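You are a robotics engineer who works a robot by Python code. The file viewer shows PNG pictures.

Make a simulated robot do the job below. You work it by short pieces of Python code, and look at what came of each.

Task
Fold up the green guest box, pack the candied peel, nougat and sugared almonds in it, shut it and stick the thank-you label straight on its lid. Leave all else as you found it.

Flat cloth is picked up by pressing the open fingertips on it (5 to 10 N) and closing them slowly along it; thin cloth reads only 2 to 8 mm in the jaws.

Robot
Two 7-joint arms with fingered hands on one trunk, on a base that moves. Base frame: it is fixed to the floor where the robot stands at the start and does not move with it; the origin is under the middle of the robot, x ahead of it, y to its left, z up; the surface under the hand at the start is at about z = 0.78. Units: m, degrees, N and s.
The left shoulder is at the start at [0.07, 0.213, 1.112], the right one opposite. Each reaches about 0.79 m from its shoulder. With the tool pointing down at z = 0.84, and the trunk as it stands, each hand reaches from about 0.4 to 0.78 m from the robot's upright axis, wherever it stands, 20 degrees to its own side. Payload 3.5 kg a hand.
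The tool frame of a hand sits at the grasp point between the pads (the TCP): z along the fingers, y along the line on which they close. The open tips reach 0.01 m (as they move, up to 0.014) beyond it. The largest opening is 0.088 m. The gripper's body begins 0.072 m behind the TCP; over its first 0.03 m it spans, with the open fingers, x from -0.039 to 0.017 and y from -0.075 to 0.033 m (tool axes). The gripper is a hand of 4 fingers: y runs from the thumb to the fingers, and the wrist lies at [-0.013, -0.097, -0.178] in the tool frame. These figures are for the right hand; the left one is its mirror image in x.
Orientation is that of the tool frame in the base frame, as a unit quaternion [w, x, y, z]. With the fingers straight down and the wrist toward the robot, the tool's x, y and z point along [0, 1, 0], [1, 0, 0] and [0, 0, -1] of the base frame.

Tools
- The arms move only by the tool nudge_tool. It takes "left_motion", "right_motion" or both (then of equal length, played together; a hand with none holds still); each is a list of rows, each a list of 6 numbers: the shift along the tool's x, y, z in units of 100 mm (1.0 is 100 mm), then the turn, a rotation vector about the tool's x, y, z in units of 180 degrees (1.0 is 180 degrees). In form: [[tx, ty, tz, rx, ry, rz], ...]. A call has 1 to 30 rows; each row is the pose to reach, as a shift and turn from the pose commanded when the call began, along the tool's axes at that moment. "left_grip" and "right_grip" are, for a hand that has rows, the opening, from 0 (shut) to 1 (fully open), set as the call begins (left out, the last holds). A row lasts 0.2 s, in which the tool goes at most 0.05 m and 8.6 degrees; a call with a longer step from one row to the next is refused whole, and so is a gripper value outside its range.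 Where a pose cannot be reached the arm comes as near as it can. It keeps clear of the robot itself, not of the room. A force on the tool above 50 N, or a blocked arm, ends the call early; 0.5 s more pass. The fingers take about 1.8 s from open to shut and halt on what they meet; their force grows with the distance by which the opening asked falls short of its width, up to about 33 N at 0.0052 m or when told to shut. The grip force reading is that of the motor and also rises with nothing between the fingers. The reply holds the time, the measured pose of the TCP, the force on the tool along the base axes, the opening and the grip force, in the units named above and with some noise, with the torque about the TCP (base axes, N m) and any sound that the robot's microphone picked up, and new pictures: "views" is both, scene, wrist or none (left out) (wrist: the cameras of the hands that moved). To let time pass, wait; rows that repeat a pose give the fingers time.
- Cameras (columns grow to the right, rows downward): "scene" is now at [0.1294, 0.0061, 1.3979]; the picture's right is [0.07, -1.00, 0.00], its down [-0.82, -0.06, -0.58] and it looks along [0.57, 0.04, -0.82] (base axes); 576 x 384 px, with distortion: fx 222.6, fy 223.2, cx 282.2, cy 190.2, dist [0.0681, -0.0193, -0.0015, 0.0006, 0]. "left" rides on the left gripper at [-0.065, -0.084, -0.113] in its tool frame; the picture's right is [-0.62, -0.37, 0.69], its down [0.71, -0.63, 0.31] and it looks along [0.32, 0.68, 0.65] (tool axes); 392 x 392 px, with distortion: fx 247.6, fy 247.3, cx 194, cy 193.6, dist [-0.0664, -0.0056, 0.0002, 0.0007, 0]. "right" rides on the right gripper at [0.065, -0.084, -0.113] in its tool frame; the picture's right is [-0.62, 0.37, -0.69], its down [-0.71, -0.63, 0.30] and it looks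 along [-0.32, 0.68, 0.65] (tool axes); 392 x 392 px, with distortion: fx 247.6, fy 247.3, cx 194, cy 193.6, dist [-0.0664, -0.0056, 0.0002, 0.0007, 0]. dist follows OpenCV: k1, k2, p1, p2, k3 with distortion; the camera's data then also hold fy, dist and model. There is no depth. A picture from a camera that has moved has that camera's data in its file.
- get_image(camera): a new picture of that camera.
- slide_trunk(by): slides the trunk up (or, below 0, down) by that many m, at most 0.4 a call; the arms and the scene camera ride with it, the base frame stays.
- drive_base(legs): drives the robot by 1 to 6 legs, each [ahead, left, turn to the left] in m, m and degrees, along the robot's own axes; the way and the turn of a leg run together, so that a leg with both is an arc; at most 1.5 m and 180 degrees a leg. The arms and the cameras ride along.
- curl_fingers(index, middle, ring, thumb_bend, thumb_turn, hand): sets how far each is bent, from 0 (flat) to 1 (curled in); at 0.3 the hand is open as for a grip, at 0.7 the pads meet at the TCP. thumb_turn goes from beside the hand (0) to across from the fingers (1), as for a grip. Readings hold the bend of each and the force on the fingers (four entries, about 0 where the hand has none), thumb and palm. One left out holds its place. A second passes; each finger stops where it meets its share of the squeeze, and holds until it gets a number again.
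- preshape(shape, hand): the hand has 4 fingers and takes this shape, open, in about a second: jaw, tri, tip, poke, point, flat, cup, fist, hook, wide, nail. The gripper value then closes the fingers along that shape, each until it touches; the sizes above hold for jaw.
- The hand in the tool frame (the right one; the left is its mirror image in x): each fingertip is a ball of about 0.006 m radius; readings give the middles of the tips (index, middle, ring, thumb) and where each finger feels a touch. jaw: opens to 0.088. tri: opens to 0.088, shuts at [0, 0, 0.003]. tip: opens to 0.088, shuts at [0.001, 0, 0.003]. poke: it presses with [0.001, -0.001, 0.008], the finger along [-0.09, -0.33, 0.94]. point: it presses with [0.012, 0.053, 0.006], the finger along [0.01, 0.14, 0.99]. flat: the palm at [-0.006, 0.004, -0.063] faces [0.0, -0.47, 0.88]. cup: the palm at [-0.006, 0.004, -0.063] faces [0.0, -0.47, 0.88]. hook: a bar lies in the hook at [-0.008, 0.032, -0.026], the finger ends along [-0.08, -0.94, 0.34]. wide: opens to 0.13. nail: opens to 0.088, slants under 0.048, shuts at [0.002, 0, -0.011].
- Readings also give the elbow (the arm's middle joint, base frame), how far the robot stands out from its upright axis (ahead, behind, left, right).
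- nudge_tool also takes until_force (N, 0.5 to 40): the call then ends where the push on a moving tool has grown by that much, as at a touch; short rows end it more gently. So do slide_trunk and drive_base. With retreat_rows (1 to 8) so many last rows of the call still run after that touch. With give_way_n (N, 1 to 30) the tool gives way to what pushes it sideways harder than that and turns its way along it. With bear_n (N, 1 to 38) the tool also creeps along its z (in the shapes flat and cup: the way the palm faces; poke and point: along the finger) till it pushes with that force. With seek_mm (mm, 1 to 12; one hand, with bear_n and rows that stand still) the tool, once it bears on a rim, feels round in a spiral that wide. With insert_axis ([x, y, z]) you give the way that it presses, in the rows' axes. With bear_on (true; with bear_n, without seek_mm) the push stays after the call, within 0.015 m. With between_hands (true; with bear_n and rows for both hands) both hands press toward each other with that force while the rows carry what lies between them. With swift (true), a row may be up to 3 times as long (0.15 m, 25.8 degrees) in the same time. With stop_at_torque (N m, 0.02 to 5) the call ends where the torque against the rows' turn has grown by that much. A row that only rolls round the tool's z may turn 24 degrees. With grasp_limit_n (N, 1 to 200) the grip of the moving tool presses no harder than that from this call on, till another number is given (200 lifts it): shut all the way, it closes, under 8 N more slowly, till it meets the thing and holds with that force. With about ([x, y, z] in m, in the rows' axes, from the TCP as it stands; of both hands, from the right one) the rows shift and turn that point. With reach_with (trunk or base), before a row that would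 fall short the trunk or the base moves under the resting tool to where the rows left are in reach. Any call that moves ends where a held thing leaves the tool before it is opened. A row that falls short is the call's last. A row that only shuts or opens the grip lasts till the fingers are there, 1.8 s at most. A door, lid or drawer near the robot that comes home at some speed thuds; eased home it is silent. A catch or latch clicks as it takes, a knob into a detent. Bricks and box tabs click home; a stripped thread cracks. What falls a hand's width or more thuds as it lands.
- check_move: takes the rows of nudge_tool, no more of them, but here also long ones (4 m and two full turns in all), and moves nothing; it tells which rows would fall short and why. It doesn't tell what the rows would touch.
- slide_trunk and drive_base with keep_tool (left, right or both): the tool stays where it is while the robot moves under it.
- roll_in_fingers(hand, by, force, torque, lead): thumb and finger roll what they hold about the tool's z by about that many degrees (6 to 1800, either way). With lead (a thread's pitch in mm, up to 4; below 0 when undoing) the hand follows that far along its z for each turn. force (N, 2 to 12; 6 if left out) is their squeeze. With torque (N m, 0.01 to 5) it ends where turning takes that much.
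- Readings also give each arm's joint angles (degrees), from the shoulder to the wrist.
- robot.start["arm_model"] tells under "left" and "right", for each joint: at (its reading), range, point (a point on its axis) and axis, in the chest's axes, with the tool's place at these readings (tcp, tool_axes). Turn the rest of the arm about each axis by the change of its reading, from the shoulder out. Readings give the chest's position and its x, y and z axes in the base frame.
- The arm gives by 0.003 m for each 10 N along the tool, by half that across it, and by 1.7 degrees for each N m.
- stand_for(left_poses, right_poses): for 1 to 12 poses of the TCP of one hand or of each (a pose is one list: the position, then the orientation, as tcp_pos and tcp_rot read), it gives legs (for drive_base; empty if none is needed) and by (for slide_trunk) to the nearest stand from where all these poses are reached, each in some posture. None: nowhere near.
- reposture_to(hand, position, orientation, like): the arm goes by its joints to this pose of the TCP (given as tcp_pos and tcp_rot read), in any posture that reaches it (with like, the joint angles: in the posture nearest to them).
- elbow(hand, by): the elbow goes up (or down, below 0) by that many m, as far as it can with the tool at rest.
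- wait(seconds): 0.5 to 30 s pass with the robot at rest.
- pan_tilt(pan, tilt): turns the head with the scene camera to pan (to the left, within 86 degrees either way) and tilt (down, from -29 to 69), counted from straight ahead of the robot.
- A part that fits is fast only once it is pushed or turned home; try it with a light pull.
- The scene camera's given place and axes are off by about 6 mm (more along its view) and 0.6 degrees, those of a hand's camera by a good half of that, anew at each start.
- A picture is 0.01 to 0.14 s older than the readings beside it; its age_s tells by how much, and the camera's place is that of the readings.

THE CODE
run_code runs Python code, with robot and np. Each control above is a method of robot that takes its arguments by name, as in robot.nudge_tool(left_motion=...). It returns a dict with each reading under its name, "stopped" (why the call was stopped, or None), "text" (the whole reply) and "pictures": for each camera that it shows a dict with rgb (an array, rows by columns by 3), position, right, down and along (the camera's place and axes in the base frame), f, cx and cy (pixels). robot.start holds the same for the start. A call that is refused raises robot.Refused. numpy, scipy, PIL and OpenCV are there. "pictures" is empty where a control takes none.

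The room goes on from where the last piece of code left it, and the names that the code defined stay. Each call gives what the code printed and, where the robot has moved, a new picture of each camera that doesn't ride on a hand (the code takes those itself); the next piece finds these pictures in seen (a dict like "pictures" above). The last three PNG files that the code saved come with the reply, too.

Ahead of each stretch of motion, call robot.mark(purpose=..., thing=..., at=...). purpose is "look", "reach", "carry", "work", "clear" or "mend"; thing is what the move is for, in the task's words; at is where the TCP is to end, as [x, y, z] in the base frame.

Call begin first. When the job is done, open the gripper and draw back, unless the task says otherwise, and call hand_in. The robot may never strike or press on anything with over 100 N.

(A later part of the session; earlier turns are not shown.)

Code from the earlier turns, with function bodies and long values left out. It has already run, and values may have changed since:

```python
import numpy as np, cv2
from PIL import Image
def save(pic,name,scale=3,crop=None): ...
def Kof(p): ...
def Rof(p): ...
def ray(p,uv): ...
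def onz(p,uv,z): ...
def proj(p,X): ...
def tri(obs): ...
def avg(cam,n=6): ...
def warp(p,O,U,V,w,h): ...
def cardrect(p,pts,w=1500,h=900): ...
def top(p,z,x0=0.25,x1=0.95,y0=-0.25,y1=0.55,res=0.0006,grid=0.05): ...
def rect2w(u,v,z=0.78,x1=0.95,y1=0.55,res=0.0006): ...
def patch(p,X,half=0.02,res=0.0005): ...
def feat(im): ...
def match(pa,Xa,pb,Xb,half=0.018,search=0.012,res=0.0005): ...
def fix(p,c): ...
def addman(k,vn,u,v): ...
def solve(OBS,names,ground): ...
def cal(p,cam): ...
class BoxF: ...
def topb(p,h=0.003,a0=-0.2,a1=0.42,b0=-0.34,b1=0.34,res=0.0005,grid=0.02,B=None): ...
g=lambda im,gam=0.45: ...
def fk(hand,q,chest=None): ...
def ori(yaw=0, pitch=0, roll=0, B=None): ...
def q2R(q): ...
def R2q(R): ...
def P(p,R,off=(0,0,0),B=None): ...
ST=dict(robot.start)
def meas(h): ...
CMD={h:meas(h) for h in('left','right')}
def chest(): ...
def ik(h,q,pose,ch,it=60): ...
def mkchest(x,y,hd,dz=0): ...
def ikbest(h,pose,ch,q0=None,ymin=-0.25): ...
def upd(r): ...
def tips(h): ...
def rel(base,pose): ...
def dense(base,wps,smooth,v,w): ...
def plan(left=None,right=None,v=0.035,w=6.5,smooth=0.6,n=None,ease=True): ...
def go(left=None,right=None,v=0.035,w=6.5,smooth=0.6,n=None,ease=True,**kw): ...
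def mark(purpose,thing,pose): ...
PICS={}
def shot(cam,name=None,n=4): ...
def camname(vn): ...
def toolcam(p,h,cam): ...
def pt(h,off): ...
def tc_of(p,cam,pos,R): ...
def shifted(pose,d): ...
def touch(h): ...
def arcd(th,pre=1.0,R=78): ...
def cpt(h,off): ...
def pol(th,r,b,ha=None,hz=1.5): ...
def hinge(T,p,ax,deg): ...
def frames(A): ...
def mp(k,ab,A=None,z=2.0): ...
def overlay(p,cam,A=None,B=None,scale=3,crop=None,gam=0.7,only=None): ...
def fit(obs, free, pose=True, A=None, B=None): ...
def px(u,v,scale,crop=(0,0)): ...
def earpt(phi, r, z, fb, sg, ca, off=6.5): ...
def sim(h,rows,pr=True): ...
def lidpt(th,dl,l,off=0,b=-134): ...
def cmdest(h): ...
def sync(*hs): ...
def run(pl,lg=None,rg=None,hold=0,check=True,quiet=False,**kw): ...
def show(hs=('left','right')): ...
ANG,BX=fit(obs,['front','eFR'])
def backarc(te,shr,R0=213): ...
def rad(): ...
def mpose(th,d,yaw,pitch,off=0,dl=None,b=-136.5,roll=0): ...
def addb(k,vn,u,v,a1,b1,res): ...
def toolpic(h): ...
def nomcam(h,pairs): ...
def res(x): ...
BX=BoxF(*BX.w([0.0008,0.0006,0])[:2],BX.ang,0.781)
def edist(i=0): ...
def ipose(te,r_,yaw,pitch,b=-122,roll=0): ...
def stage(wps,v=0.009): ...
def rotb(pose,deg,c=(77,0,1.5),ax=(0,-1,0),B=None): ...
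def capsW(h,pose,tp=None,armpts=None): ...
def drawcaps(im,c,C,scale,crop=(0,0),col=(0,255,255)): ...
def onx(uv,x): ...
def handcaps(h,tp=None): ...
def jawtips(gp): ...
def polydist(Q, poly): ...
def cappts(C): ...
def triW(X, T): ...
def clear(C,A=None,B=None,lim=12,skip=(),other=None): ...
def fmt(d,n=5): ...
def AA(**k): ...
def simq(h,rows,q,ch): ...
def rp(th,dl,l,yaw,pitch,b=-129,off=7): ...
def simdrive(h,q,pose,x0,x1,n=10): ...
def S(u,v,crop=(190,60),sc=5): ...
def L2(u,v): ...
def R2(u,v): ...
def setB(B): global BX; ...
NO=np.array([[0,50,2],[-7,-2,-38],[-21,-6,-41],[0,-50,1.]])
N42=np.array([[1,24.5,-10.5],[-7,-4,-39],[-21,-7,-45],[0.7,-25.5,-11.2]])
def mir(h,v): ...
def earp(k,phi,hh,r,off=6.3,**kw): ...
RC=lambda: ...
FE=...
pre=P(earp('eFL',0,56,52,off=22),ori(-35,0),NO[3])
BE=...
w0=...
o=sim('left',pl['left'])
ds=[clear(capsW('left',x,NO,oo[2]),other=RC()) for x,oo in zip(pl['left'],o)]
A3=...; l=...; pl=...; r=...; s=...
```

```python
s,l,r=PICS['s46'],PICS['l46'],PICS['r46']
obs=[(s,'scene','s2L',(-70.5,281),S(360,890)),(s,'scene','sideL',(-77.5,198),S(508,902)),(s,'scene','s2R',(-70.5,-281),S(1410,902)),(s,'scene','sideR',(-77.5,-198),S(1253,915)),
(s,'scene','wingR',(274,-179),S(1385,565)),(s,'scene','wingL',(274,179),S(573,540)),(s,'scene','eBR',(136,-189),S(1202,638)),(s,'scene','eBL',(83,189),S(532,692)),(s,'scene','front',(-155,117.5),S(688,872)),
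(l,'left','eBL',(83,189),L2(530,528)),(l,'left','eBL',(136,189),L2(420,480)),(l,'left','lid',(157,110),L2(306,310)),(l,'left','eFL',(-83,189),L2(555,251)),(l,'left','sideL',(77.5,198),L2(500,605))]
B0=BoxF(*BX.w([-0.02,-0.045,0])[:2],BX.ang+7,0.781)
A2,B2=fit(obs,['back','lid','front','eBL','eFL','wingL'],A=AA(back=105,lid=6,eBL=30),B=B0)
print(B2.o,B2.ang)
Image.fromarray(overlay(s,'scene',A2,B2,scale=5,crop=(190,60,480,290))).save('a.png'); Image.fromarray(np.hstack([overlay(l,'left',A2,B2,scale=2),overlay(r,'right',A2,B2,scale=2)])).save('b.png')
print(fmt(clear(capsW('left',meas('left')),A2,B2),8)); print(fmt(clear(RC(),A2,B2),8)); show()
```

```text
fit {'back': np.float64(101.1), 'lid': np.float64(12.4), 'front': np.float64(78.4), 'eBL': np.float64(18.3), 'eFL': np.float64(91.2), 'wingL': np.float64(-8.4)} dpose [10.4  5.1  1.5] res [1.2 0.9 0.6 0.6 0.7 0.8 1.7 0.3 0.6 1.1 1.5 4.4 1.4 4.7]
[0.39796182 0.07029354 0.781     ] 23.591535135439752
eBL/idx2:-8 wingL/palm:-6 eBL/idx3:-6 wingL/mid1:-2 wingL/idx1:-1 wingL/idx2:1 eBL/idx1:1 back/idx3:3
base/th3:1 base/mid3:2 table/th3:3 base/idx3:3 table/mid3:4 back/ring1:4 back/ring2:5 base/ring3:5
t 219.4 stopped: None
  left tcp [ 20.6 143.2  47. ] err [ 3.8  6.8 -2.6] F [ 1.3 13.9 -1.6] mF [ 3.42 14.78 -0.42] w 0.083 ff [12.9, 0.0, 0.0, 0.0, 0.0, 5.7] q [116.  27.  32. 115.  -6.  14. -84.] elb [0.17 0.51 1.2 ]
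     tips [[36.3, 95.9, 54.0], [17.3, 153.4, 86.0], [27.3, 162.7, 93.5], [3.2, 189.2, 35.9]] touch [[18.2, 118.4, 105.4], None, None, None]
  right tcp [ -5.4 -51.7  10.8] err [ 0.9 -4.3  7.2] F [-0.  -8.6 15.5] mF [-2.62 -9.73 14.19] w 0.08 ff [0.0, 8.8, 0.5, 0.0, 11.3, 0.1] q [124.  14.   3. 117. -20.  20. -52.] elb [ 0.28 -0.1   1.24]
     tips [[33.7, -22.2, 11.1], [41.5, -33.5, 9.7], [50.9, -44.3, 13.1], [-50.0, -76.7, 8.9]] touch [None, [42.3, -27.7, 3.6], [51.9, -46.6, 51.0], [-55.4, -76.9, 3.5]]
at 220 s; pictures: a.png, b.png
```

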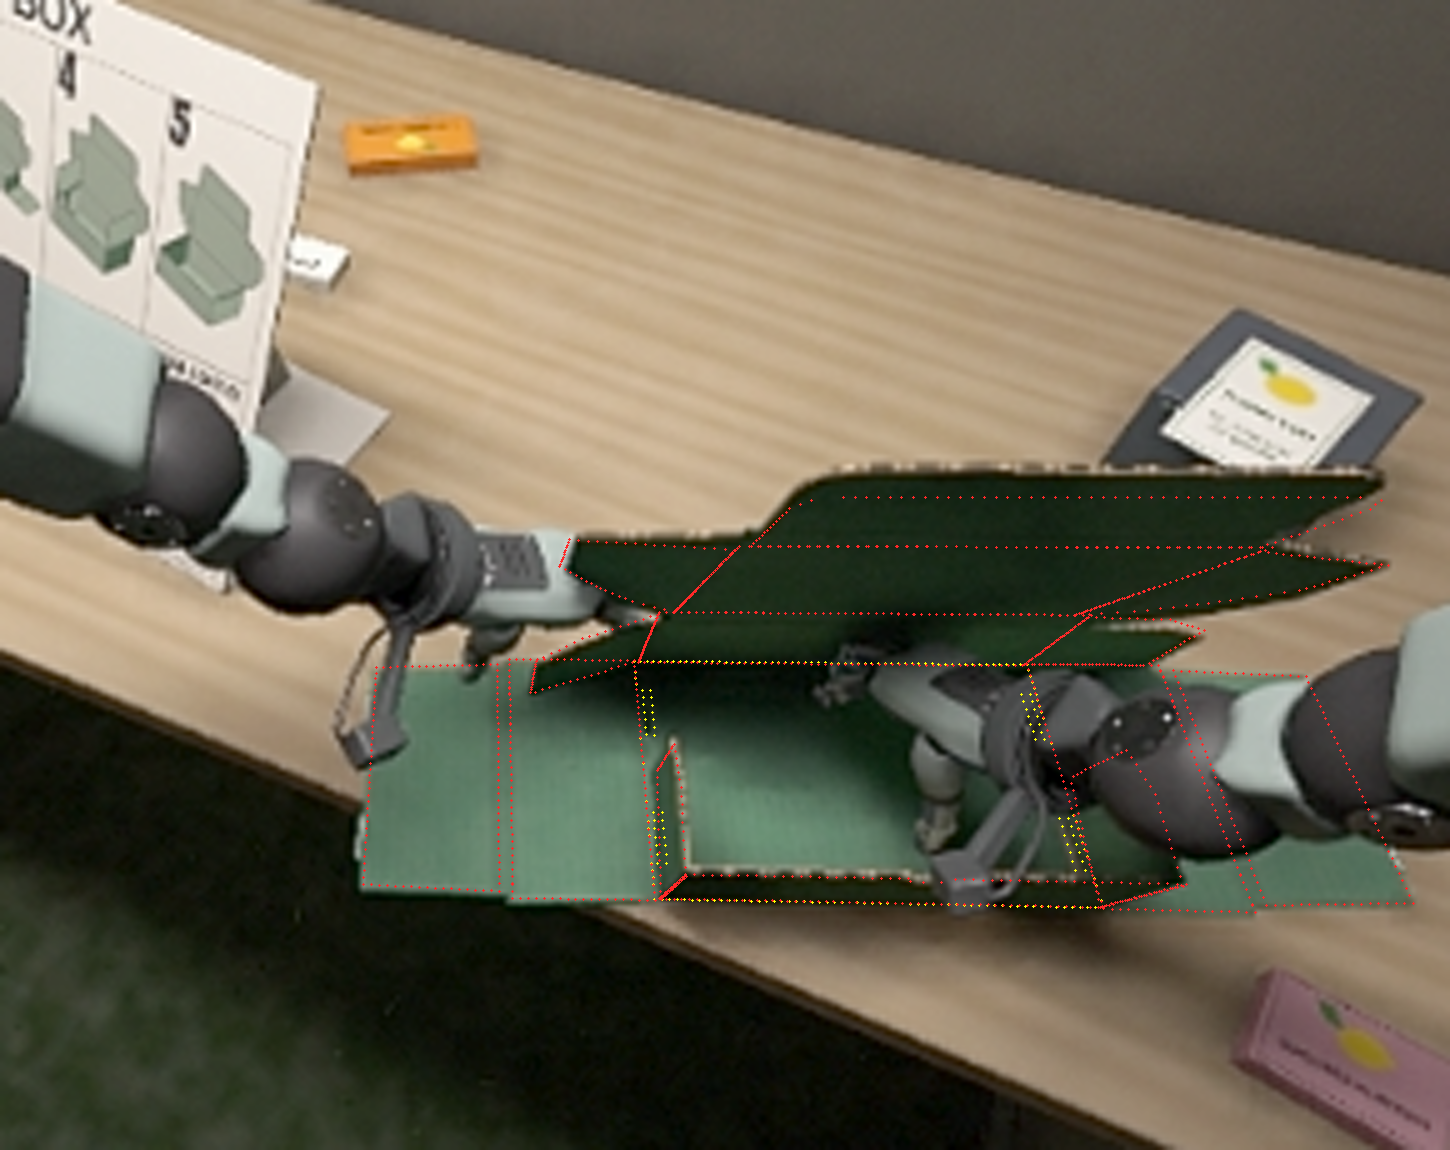

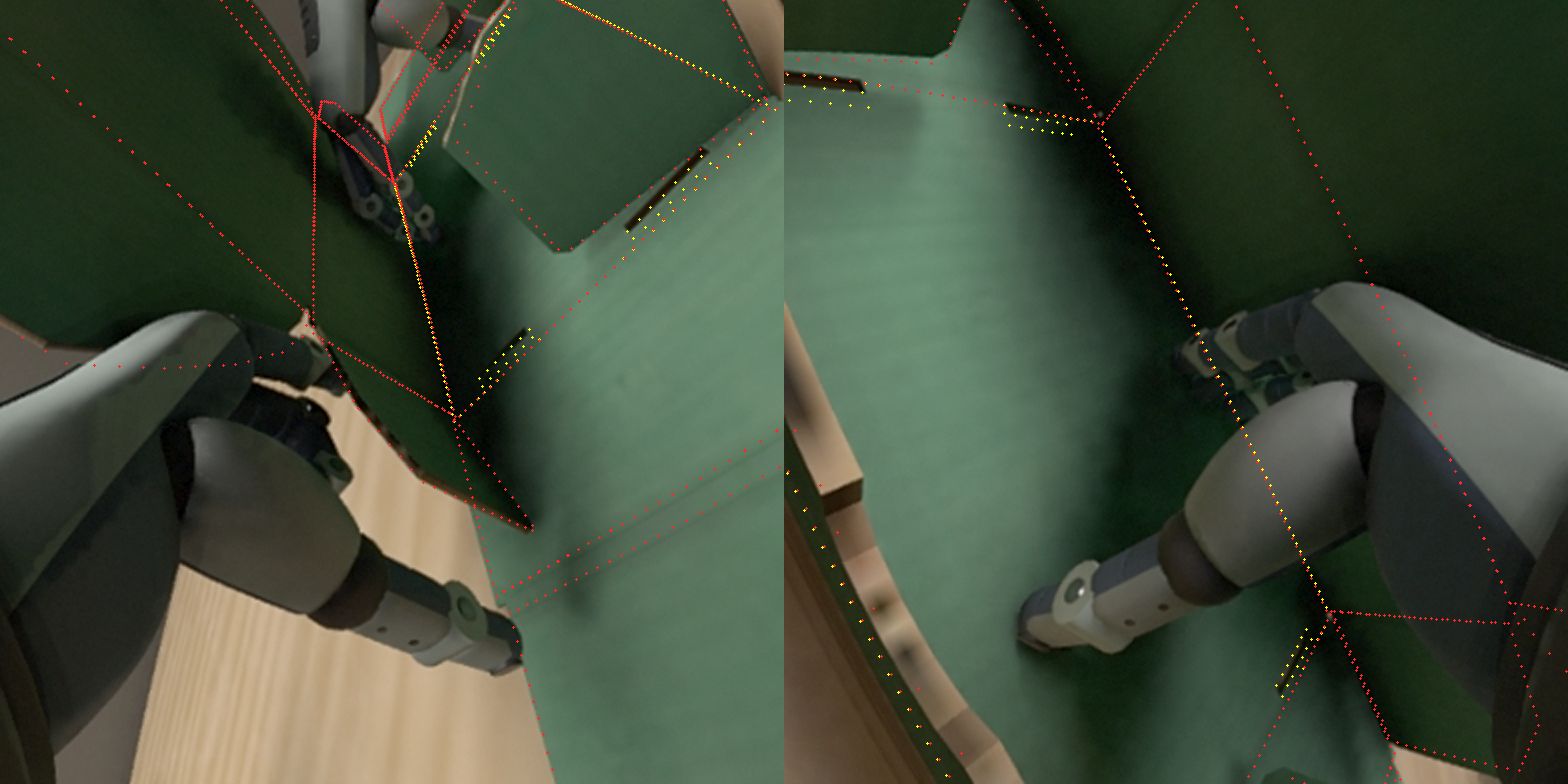

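```python
setB(B2); ANG.update(A2); sync('left'); print(pt('left',NO[0]),pt('left',NO[3]),pt('right',(0,0,0)))
R0=CMD['left'][1]; i0=cpt('left',NO[0])
w=[P(i0+[6,22,0],R0,NO[0]),P([92,185,52],ori(-70,12,0),NO[0]),P([100,212,42],ori(-66,10,-10),NO[0])]
pl=plan(left=w,v=0.025); o=sim('left',pl['left'])
print([fmt(clear(capsW('left',x,NO,oo[2]),AA(back=95,lid=7,wingL=0,eBL=5)),2) for x,oo in zip(pl['left'],o)])
mark('mend','green guest box, left back ear (draw the hand out of the jam)',w[-1]); run(pl,hold=2); show(['right'])
l=shot('left','l47',2); s=shot('scene','s47',3); r=shot('right','r47',2); A3=AA(back=94,lid=7,wingL=0,eBL=5)
Image.fromarray(overlay(s,'scene',A3,scale=5,crop=(190,60,480,290))).save('a.png'); Image.fromarray(np.hstack([overlay(l,'left',A3,scale=2),overlay(r,'right',A3,scale=2)])).save('b.png')
```

```text
[ 68.1 127.1  54.8] [ 47.3 223.2  36.3] [  2.9 -13.6  10.8]
left sim: maxerr 0.0002 minmargin 30 elbow y range 0.516 0.565 end q [115.  40.  27. 107.  -7.  -7. -74.]
['eBL/idx3:-6 eBL/idx2:-5', 'eBL/idx2:-5 eBL/idx3:-2', 'eBL/idx2:7 eBL/idx3:9', '', '', '']
t 222.1 stopped: None
  left tcp [ 75.2 251.4  38.3] err [-3.6 -5.4  2.9] F [ 0.6 -2.  -0.4] mF [-0.26  0.09 -0.17] w 0.0759 ff [0.0, 0.0, 0.1, 0.0, 0.1, 0.0] q [115.  40.  27. 108.  -6.  -6. -75.] elb [0.13 0.56 1.19]
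     tips [[94.2, 207.1, 44.6], [83.5, 265.3, 75.4], [94.9, 275.4, 78.6], [53.7, 296.1, 28.8]] touch None
t 222.1 stopped: None
  right tcp [  2.1 -10.4   8.3] err [-0.5 -1.2  4.7] F [-4.1 -1.2 16.1] mF [-2.97 -2.21 16.05] w 0.0799 ff [0.0, 6.4, 0.0, 0.0, 9.8, 0.0] q [123.  14.   3. 117. -20.  20. -52.] elb [ 0.28 -0.1   1.24]
     tips [[45.2, 13.0, 8.4], [51.2, 0.7, 6.8], [57.8, -11.0, 11.0], [-45.4, -29.9, 6.1]] touch [None, [53.7, 4.1, 1.6], None, [-50.2, -30.2, 1.4]]
at 223 s; pictures: scene, a.png, b.png
```

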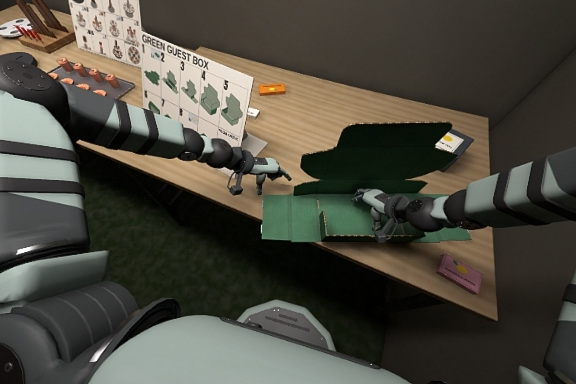

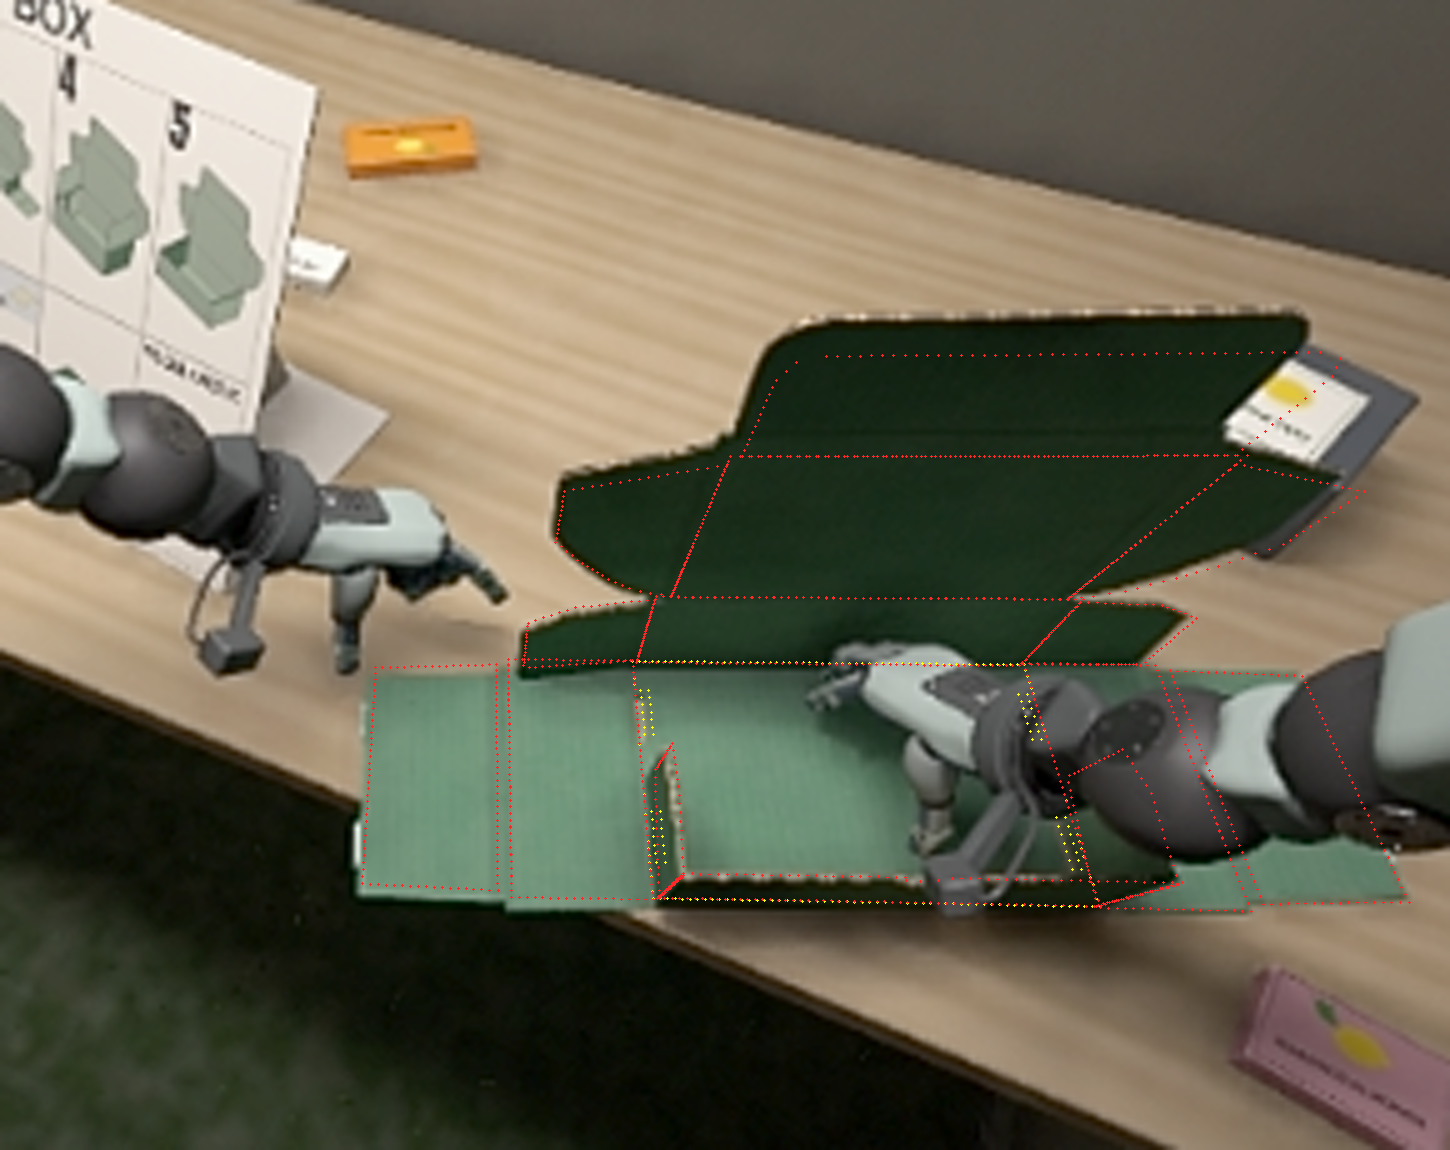

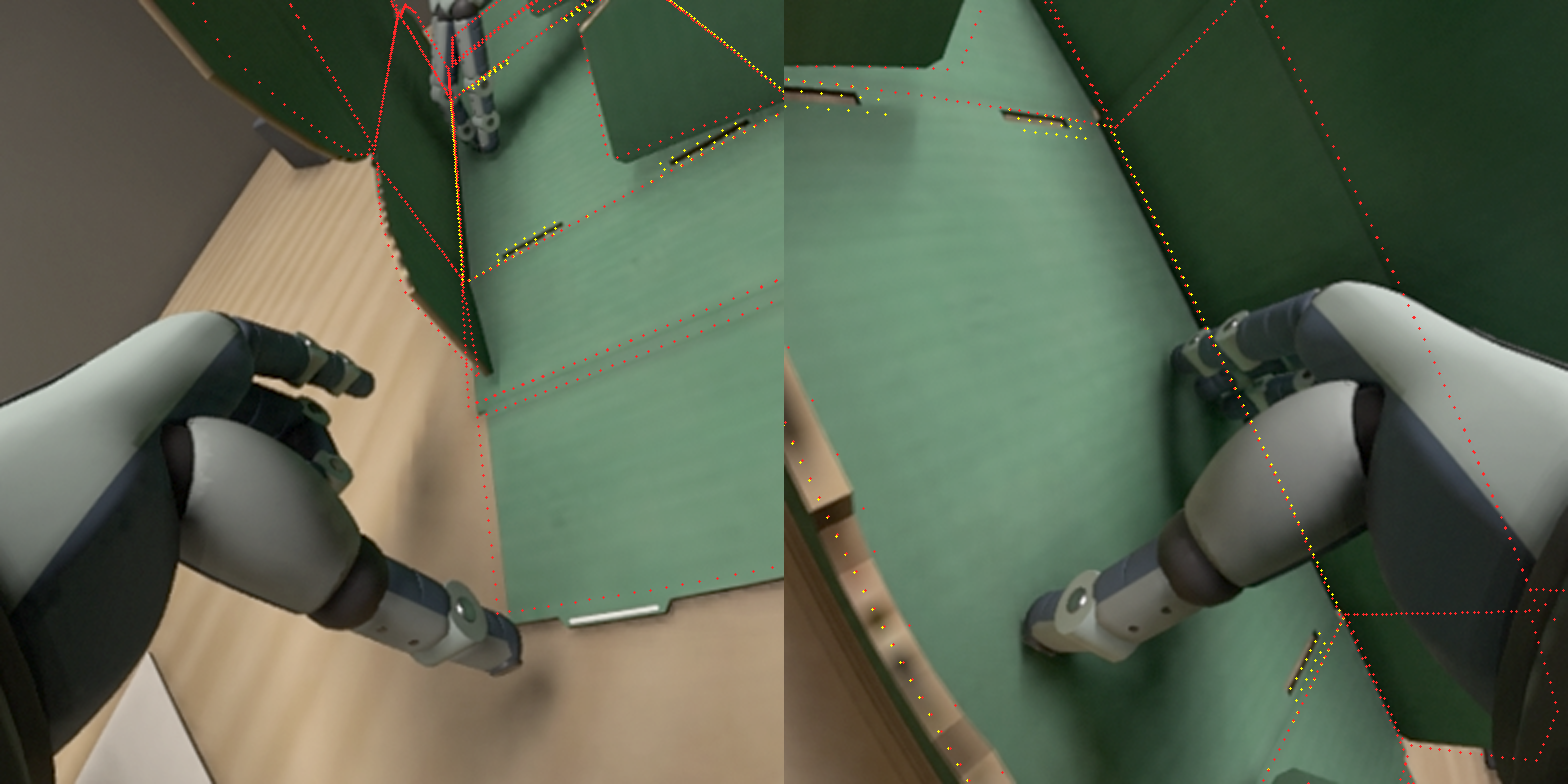

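```python
s,l,r=PICS['s47'],PICS['l47'],PICS['r47']
obs=[(s,'scene','s2L',(-70.5,281),S(357,897)),(s,'scene','sideL',(-77.5,198),S(506,911)),(s,'scene','s2R',(-70.5,-281),S(1407,901)),(s,'scene','sideR',(-77.5,-198),S(1250,913)),
(s,'scene','wingR',(274,-179),S(1340,478)),(s,'scene','wingL',(274,179),S(562,475)),(s,'scene','eBR',(136,-189),S(1191,616)),(s,'scene','eBL',(83,189),S(521,678)),(s,'scene','front',(-155,117.5),S(683,880)),(s,'scene','lid',(305,109),S(730,435)),
(l,'left','eBL',(83,189),L2(490,375)),(l,'left','eBL',(136,189),L2(412,290)),(l,'left','eFL',(-83,189),L2(625,161)),(l,'left','sideL',(77.5,198),L2(481,413)),(l,'left','s2L',(70.5,281),L2(512,622)),(l,'left','wingL',(222,179),L2(210,74)),
(r,'right','base',(77,119),R2(1102,118)),(r,'right','base',(77,-119),R2(1333,612))]
A2,B2=fit(obs,['back','lid','front','eBL','eFL','wingL'],A=AA(back=93,lid=4,eBL=5))
setB(B2); ANG.update(A2); print(B2.o,B2.ang); print((np.array(ST['left_fingertips'])*1000).round(),ST['left_bend'])
sync('left')
def lp(th,dl,l,b,yaw,pitch,off=-8.3): return P(lidpt(th,dl,l,off,b),ori(yaw,pitch),NO[0])
UB=[(92,3,60,100,-45,22,-20),(92,3,60,100,-45,22,-8),(80,-6,60,100,-42,20,-8),(66,-12,60,100,-40,17,-8),(52,-15,60,100,-38,14,-8)]
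for u in UB: x=lp(*u); print(u[0],(BX.b(x[0])*1000).round(),fmt(clear(capsW('left',x,NO),AA(back=u[0],lid=u[1]),other=RC()),5))
w0=[P([60,222,75],ori(-60,14,-5),NO[0]),P([40,195,120],ori(-52,18,0),NO[0]),lp(*UB[0])]
pl=plan(left=w0,v=0.035); o=sim('left',pl['left']+[lp(*u) for u in UB]); print([fmt(clear(capsW('left',x,NO,oo[2]),other=RC()),2) for x,oo in zip(pl['left'],o)])
```

```text
fit {'back': np.float64(90.4), 'lid': np.float64(7.2), 'front': np.float64(78.6), 'eBL': np.float64(7.3), 'eFL': np.float64(84.7), 'wingL': np.float64(-1.4)} dpose [-3.4  3.2  0.4] res [0.9 1.1 0.7 0.6 1.7 1.2 0.4 0.7 0.9 1.9 0.7 1.  0.1 2.  0.9 0.7 0.7 1.9]
[0.39353813 0.07183985 0.781     ] 23.970457365167942
[[ -1.  49.   2.]
 [  7.  -3. -40.]
 [ 21.  -6. -46.]
 [ -0. -50.   1.]] [0.32, 0.93, 0.95, 0.34, 0.97]
92 [ 16. 133. 122.] 
92 [ 28. 133. 123.] lid/idx3:1 lid/idx2:4 wingL/ring1:5 wingL/idx3:6 wingL/palm:6
80 [ 64. 132. 124.] lid/idx3:1 wingL/idx3:6 lid/idx2:9 wingL/idx2:10
66 [101. 131. 114.] lid/idx3:1 wingL/idx3:6 lid/idx2:12
52 [130. 130.  96.] lid/idx3:1 wingL/idx3:6
left sim: maxerr 0.0003 minmargin 5 elbow y range 0.439 0.587 end q [120.  13.  39. 106.  18.  27. -29.]
['', '', '', '', '', '', '', '']
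at 223 s; pictures: none, as the robot has not moved
```

```python
UB=[(90,7,80,92,-48,22,-20),(90,5,80,92,-48,22,-8),(79,-6,80,92,-46,20,-8),(65,-12,80,92,-44,17,-8),(51,-14,80,92,-42,14,-8)]
w0=[P([58,222,80],ori(-60,14,-5),NO[0]),P([34,192,135],ori(-54,18,0),NO[0]),lp(*UB[0])]
pl=plan(left=w0,v=0.038); o=sim('left',pl['left']); print([fmt(clear(capsW('left',x,NO,oo[2]),other=RC()),2) for x,oo in zip(pl['left'],o)])
mark('mend','green guest box, lid and back wall (press back to just short of upright)',lp(*UB[-1]))
run(pl,quiet=True)
pl=plan(left=[lp(*u) for u in UB[1:]],v=0.02); sim('left',pl['left'])
run(pl,hold=5); show(['right'])
s=shot('scene','s48',1); l=shot('left','l48',1); A3=AA(back=51,lid=-14)
Image.fromarray(overlay(s,'scene',A3,scale=5,crop=(190,60,480,290))).save('a.png'); Image.fromarray(overlay(l,'left',A3,scale=2)).save('b.png')
```

```text
left sim: maxerr 0.0003 minmargin 4 elbow y range 0.449 0.587 end q [129.  16.  41. 132.  14.  45. -31.]
['', '', '', '', '', '', '', 'wingL/ring1:10 wingL/palm:11']
left sim: maxerr 0.0002 minmargin 14 elbow y range 0.443 0.459 end q [120.  14.  38. 101.  13.  20. -36.]
t 228.9 stopped: None
  left tcp [150.1 125.8 108.7] err [0.7 1.  1.4] F [-0.2 -0.7  0.4] mF [-0.21 -0.26  0.38] w 0.0771 ff [0.1, 0.0, 0.1, 0.1, 0.0, 0.0] q [121.  14.  38. 101.  13.  21. -36.] elb [0.19 0.44 1.24]
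     tips [[186.2, 93.2, 119.9], [145.8, 139.3, 146.6], [151.3, 152.9, 151.7], [113.9, 158.2, 95.3]] touch None
t 228.9 stopped: None
  right tcp [  5.6 -13.4   8.3] err [-0.4 -1.   4.7] F [-2.4 -0.6 15.9] mF [-3.11 -1.02 15.6 ] w 0.0796 ff [0.0, 3.4, 0.0, 0.0, 12.1, 0.0] q [123.  14.   3. 117. -19.  20. -52.] elb [ 0.28 -0.1   1.24]
     tips [[48.9, 9.7, 8.3], [54.8, -2.6, 6.6], [61.2, -14.5, 10.8], [-41.4, -32.6, 6.7]] touch [None, [57.9, -0.3, 0.9], None, [-46.4, -32.9, 1.3]]
at 229 s; pictures: scene, a.png, b.png
```

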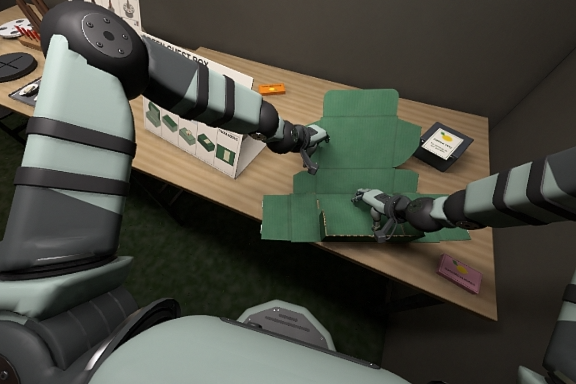

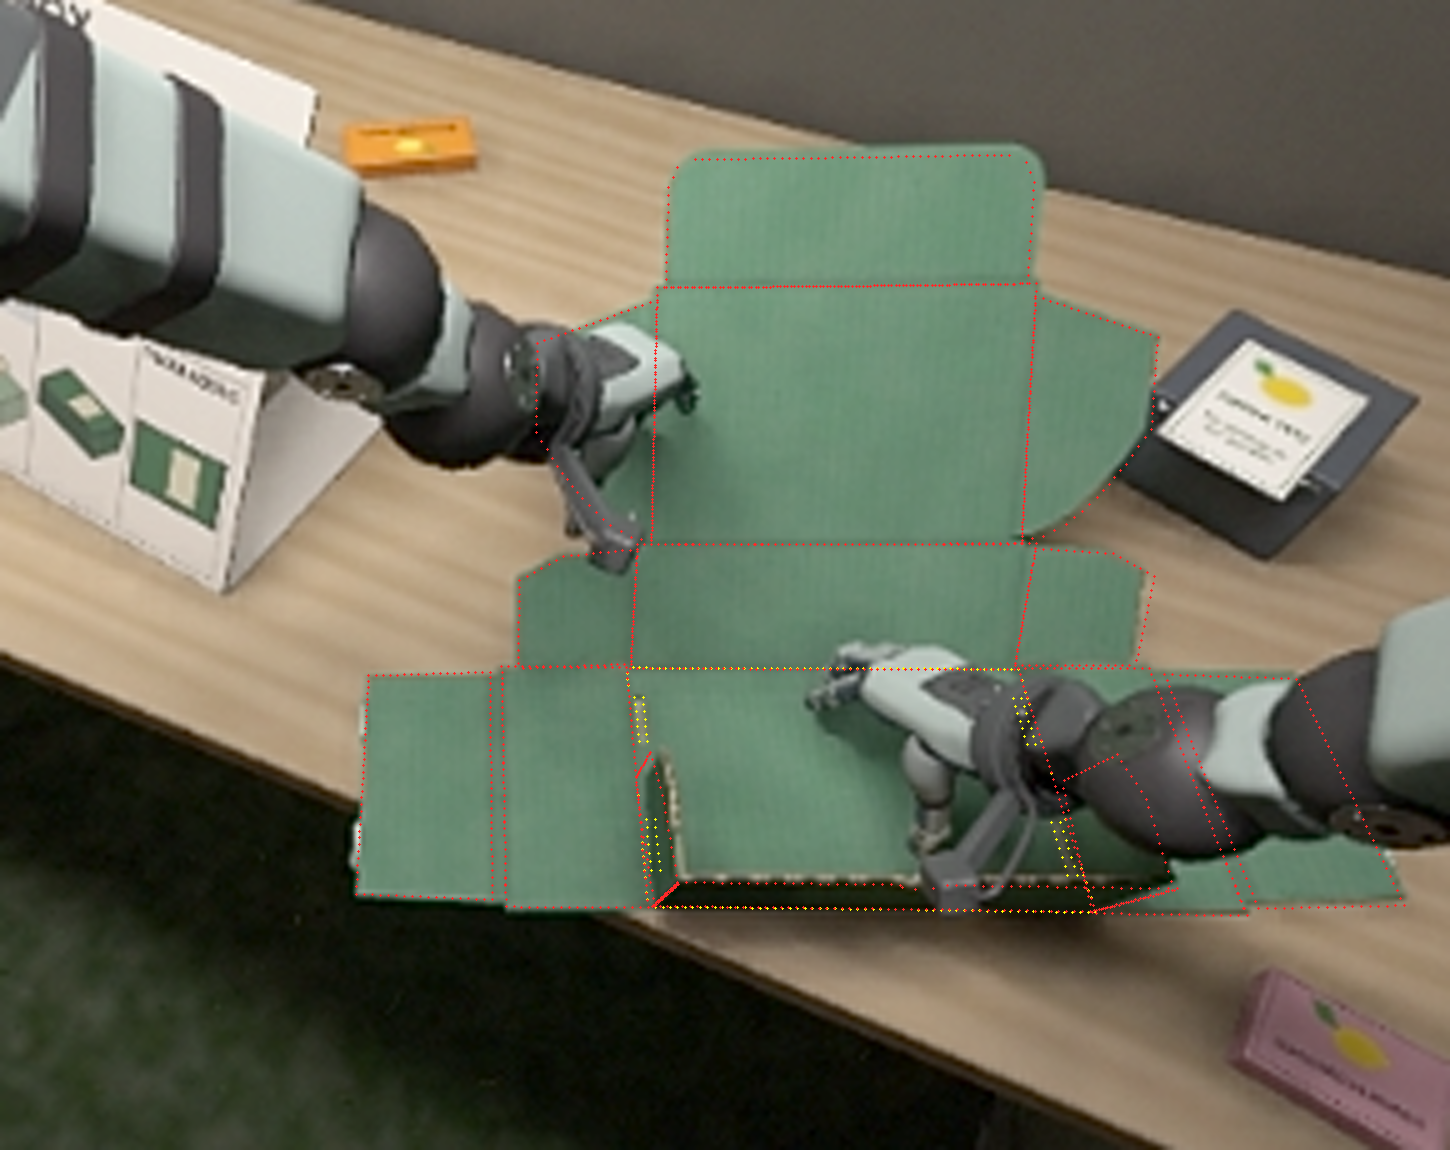

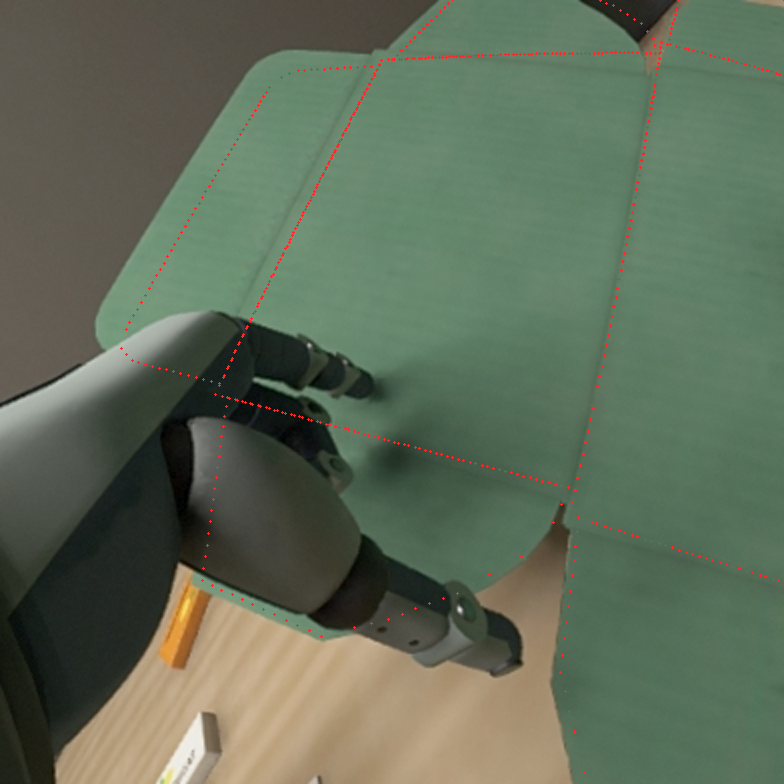

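```python
w=[lp(65,-8,80,92,-44,17,-8),lp(79,-2,80,96,-46,20,-8),lp(90,7,78,120,-50,20,-16)]
pl=plan(left=w,v=0.024); sim('left',pl['left'])
mark('clear','lid (let it spring back)',w[-1]); run(pl)
s=shot('scene','s49',2); l=shot('left','l49',1); A3=AA(back=80,lid=2)
Image.fromarray(overlay(s,'scene',A3,scale=5,crop=(190,60,480,290))).save('a.png'); Image.fromarray(overlay(l,'left',A3,scale=2)).save('b.png')
```

```text
left sim: maxerr 0.0002 minmargin 10 elbow y range 0.446 0.486 end q [131.  24.  38. 134.   8.  40. -42.]
t 231.5 stopped: None
  left tcp [ 23.9 157.9 142.7] err [2.9 1.4 2. ] F [0.8 0.5 0.3] mF None w 0.0772 ff [0.0, 0.1, 0.0, 0.0, 0.1, 0.0] q [131.  24.  37. 134.   8.  40. -42.] elb [0.15 0.49 1.27]
     tips [[53.6, 121.8, 157.0], [18.9, 175.1, 179.0], [25.9, 188.2, 183.4], [-6.5, 193.6, 124.0]] touch None
at 232 s; pictures: scene, a.png, b.png
```

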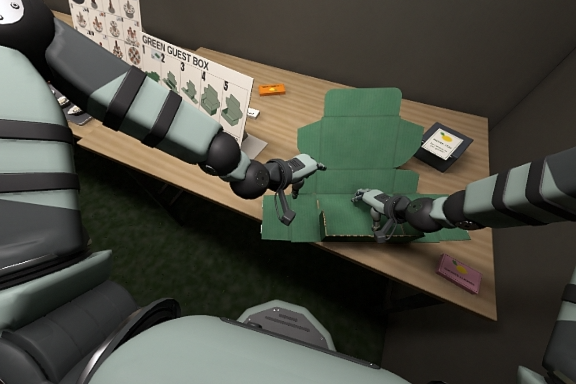

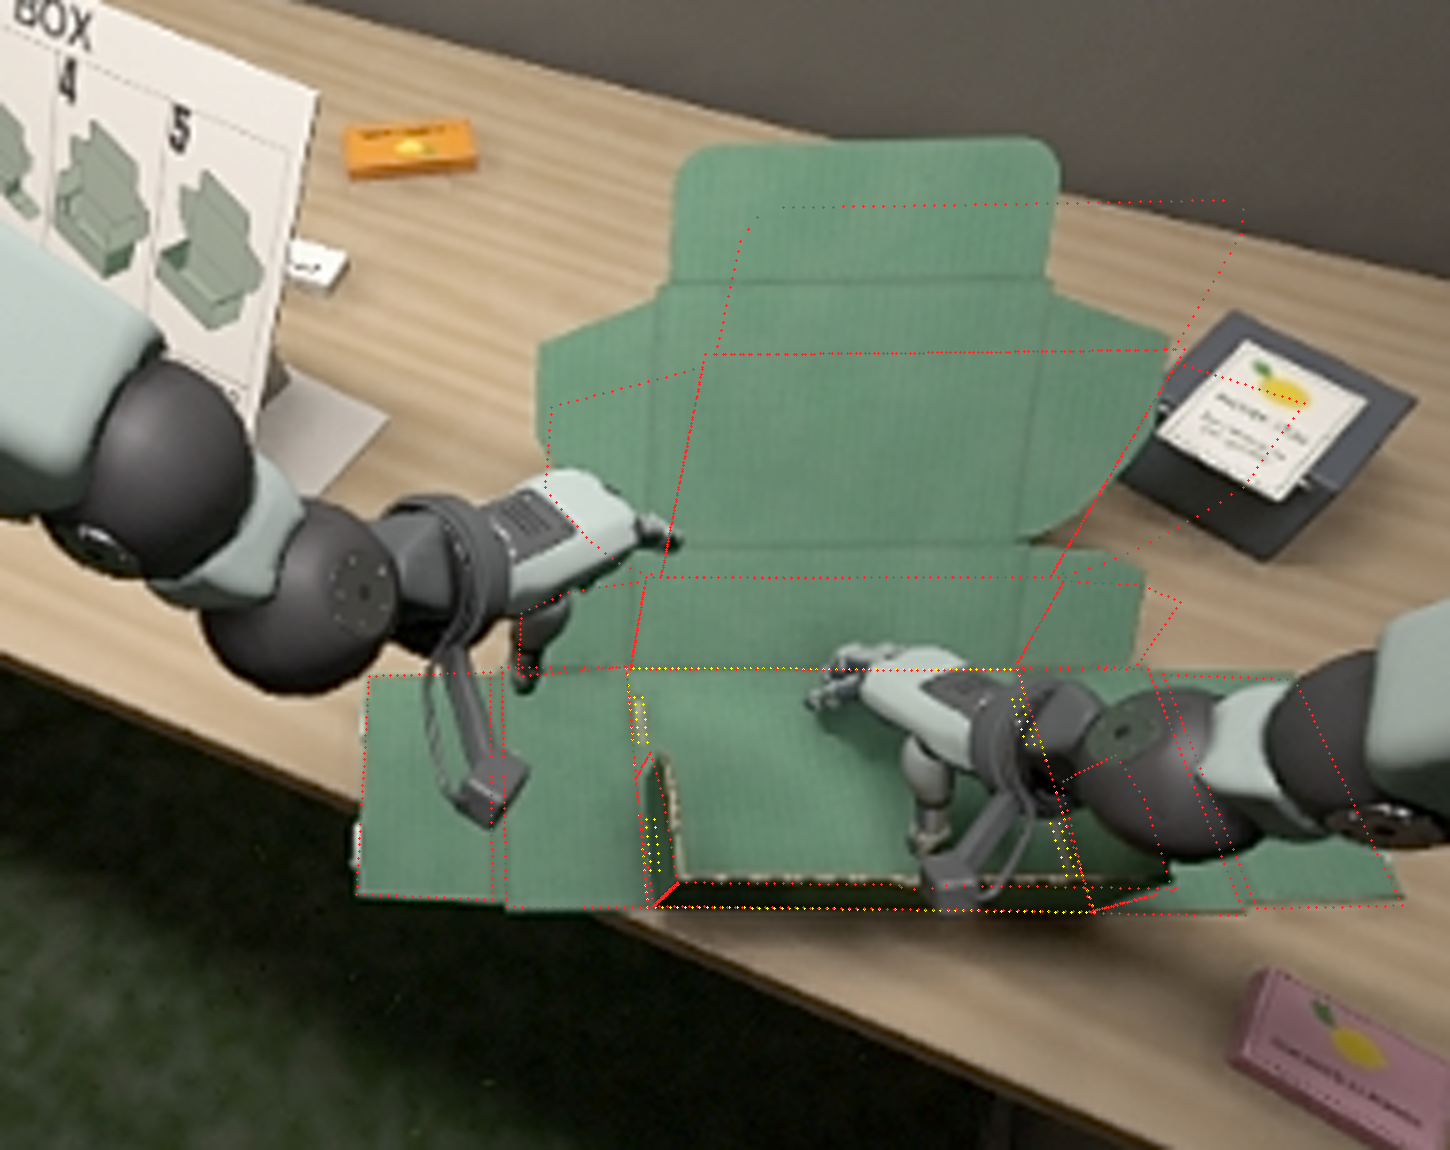

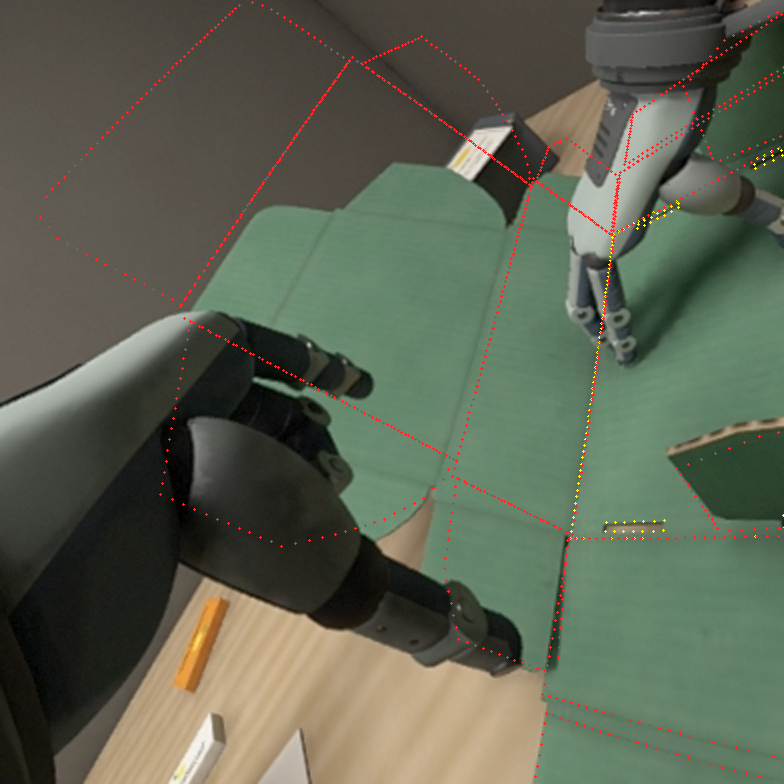

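```python
s,l=PICS['s49'],PICS['l49']
obs=[(s,'scene','s2L',(-70.5,281),S(357,897)),(s,'scene','sideL',(-77.5,198),S(506,911)),(s,'scene','s2R',(-70.5,-281),S(1404,899)),(s,'scene','sideR',(-77.5,-198),S(1247,912)),
(s,'scene','wingR',(274,-179),S(1170,338)),(s,'scene','wingL',(274,179),S(539,345)),(s,'scene','eBR',(136,-189),S(1146,574)),(s,'scene','front',(-155,117.5),S(683,880)),(s,'scene','lid',(305,109),S(660,285)),(s,'scene','lid',(305,-109),S(1053,281)),
(l,'left','eFL',(-136,189),L2(669,453)),(l,'left','sideL',(77.5,198),L2(541,700)),(l,'left','lid',(157,110),L2(433,489)),(l,'left','wingR',(274,-179),L2(395,163)),(l,'left','base',(77,119),L2(568,537))]
A2,B2=fit(obs,['back','lid','front','eFL'],A=AA(back=50,lid=-3,eBL=3))
setB(B2); ANG.update(A2); print(B2.o,B2.ang); sync('left')
def lw(th,dl,l,yaw,pitch,off=7,b=130): return P(lidpt(th,dl,l,off,b),ori(yaw,pitch),NO[0])
t0,d0=ANG['back'],ANG['lid']
LPATH=[(t0,d0,158,-20,-12,14),(t0,d0,136,-20,-14,19),(t0,d0,120,-22,-16,16),(58,10,112,-24,-13,10),(70,12,106,-27,-9,8),(83,12,98,-32,-4,7),(96,12,90,-38,0,7),(109,13,90,-42,0,7),(122,14,90,-45,0,7)]
for p in LPATH: x=lw(*p); print(round(p[0]),(BX.b(x[0])*1000).round(),fmt(clear(capsW('left',x,NO),AA(back=p[0],lid=p[1])),5))
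RF=P([0,-244,10],ori(25,2.5))
x0=list(chest()[0][:2])+[10.2]; print(x0,chest()[0])
for x1,dz in((x0,0),(x0,0.1),([-0.12,0.115,10.2],0),([-0.12,0.10,16],0)):
    ch=mkchest(*x1,dz); print(x1,dz)
    ql,e=ik('left',ST['left_joint angles'],CMD['left'],ch); qr,e=ik('right',ST['right_joint angles'],CMD['right'],ch)
    oo=simq('left',plan(left=[lw(*p) for p in LPATH],v=0.025)['left'],ql,ch)
    oo=simq('right',plan(right=[P([0,-30,100],ori(24,2)),P([0,-230,100],ori(25,2)),RF],v=0.035)['right'],qr,ch)
    print('  ',fmt(clear(capsW('right',RF,jawtips(1),oo[-1][2]),AA(back=122,lid=14),lim=40,skip=('table','s2R','s1R','sideR')),6))
```

```text
fit {'back': np.float64(43.1), 'lid': np.float64(7.5), 'front': np.float64(81.5), 'eFL': np.float64(91.2)} dpose [0.5 0.6 0.3] res [0.4 0.7 0.8 0.7 1.  0.9 0.8 1.4 0.5 0.8 0.9 1.9 0.2 0.6 0.9]
[0.39372839 0.07259951 0.781     ] 24.246272514790707
43 [200. 147. 181.] 
43 [191. 146. 162.] wingL/idx2:8 wingL/idx3:8 lid/idx2:11 lid/idx1:11 tuck/idx1:11
43 [179. 148. 154.] wingL/idx2:-5 wingL/idx1:0 wingL/idx3:1 lid/idx1:6 lid/idx2:8
58 [126. 150. 182.] wingL/idx2:-8 wingL/idx1:-3 wingL/idx3:-2 lid/idx1:6 lid/idx2:8
70 [ 83. 152. 189.] wingL/idx2:-8 wingL/idx1:-7 wingL/idx3:-2 lid/idx1:7 wingL/mid1:9
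83 [ 43. 156. 184.] wingL/idx1:-9 wingL/idx2:-5 wingL/idx3:-1 wingL/mid1:1 wingL/mid2:3
96 [  8. 161. 170.] wingL/mid1:-8 wingL/mid2:-6 wingL/idx1:-4 wingL/ring1:-2 wingL/idx3:-1
109 [-28. 163. 158.] wingL/idx3:-1 wingL/mid2:-0 wingL/mid1:0 wingL/mid3:2 wingL/idx2:3
122 [-60. 165. 138.] wingL/idx3:-1 wingL/idx2:6 wingL/mid2:7 wingL/mid3:8 wingL/mid1:10
[np.float64(-0.0861), np.float64(0.1238), 10.2] [-0.0861  0.1238  1.1109]
[np.float64(-0.0861), np.float64(0.1238), 10.2] 0
left maxerr 0.0001 margin 6 elbow y 0.362 0.48 end q [141.   8.  51. 138.  35.  21.  -1.]
right maxerr 0.0000 margin 23 elbow y -0.224 -0.1 end q [118.  39.  -9.  83. -31. -17. -67.]
   eBR/idx1:23 eBR/idx2:25 eBR/idx3:28 wall/elbow:33 wall/fore:34 eBR/mid1:36
[np.float64(-0.0861), np.float64(0.1238), 10.2] 0.1
left maxerr 0.0001 margin 11 elbow y 0.374 0.491 end q [117.   6.  48. 133.  39.  40.  -8.]
right maxerr 0.0002 margin 31 elbow y -0.21 -0.092 end q [ 94.  38.  -2.  67. -39. -12. -63.]
   eBR/idx1:23 eBR/idx2:25 eBR/idx3:28 wall/fore:34 eBR/mid1:36 wall/wrist:36
[-0.12, 0.115, 10.2] 0
left maxerr 0.0003 margin 12 elbow y 0.334 0.475 end q [137.  12.  49. 132.  34.  18. -10.]
right maxerr 0.0000 margin 31 elbow y -0.22 -0.1 end q [112.  37.  -5.  73. -32. -20. -61.]
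   eBR/idx1:23 eBR/idx2:25 eBR/idx3:28 wall/fore:34 eBR/mid1:36 wall/wrist:36
[-0.12, 0.1, 16] 0
left maxerr 0.0003 margin 7 elbow y 0.306 0.467 end q [134.  12.  53. 128.  34.  16. -17.]
right maxerr 0.0000 margin 27 elbow y -0.226 -0.099 end q [118.  42. -11.  80. -31. -17. -64.]
   eBR/idx1:23 eBR/idx2:25 eBR/idx3:28 wall/elbow:31 wall/fore:34 wall/upper:35
at 232 s; pictures: none, as the robot has not moved
```

```python
sync('right')
LPATH=[(t0,d0,158,-22,-10,14),(t0,d0,136,-22,-14,21),(t0,d0,122,-22,-16,20),(58,11,116,-26,-14,14),(70,14,112,-30,-11,11),(83,15,110,-36,-7,9),(96,16,108,-42,-3,7),(107,16,106,-47,0,7),(118,16,105,-52,0,7)]
for p in LPATH: x=lw(*p); print(round(p[0]),(BX.b(x[0])*1000).round(),fmt(clear(capsW('left',x,NO),AA(back=p[0],lid=p[1])),3))
RF=P([0,-244,13],ori(24,2.5))
wl=[P([150,140,205],ori(-30,0),NO[0]),P([235,132,205],ori(-23,-8),NO[0]),lw(*LPATH[0]),lw(*LPATH[1]),lw(*LPATH[2])]
wr=[shifted(CMD['right'],[0,-3,60]),P([2,-50,104],ori(24,2)),P([0,-215,100],ori(24,2)),P([0,-244,55],ori(24,2.5)),RF]
pl=plan(left=wl,right=wr,v=0.038); ol=sim('left',pl['left']); orr=sim('right',pl['right']); worst=99
for xl,xr,a,b in zip(pl['left'],pl['right'],ol,orr):
    CL=capsW('left',xl,NO,a[2]); CR=capsW('right',xr,jawtips(1),b[2]); d1=clear(CL,other=CR); d2=clear(CR,skip=('table','base','s2R','s1R','sideR')); print(fmt(d1,2),'|',fmt(d2,2))
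    worst=min([worst]+list(d1.values())+list(d2.values()))
c0=CMD['left']; CMD['left']=wl[-1]; pl2=plan(left=[lw(*p) for p in LPATH[3:]],v=0.02); CMD['left']=c0
sim('left',pl['left']+pl2['left']); print(worst)
```

```text
43 [201. 148. 179.] 
43 [193. 148. 161.] wingL/idx2:9 wingL/idx3:10 lid/idx1:11
43 [184. 148. 153.] wingL/idx2:-1 wingL/idx1:2 wingL/idx3:5
58 [130. 151. 186.] wingL/idx2:-3 wingL/idx1:0 wingL/idx3:2
70 [ 84. 154. 197.] wingL/idx2:-2 wingL/idx1:-0 wingL/idx3:2
83 [ 40. 159. 198.] wingL/idx2:0 wingL/idx3:1 wingL/idx1:1
96 [ -2. 163. 187.] wingL/idx3:-1 wingL/idx2:2 wingL/idx1:4
107 [-32. 167. 172.] wingL/idx3:-1 wingL/idx2:3 wingL/idx1:7
118 [-59. 169. 154.] wingL/idx3:-1 wingL/idx2:6
left sim: maxerr 0.0003 minmargin 12 elbow y range 0.36 0.48 end q [122.  -3.  35.  66.  37. -32. -18.]
right sim: maxerr 0.0003 minmargin 24 elbow y range -0.224 -0.098 end q [119.  39.  -9.  84. -31. -16. -66.]
 | 
 | 
 | 
 | 
 | 
 | 
 | 
 | 
 | 
wingL/idx3:10 wingL/idx2:10 | 
wingL/idx2:-1 wingL/idx1:2 | 
left sim: maxerr 0.0003 minmargin 6 elbow y range 0.36 0.48 end q [143.  14.  49. 138.  30.  16. -14.]
-0.9
at 232 s; pictures: none, as the robot has not moved
```

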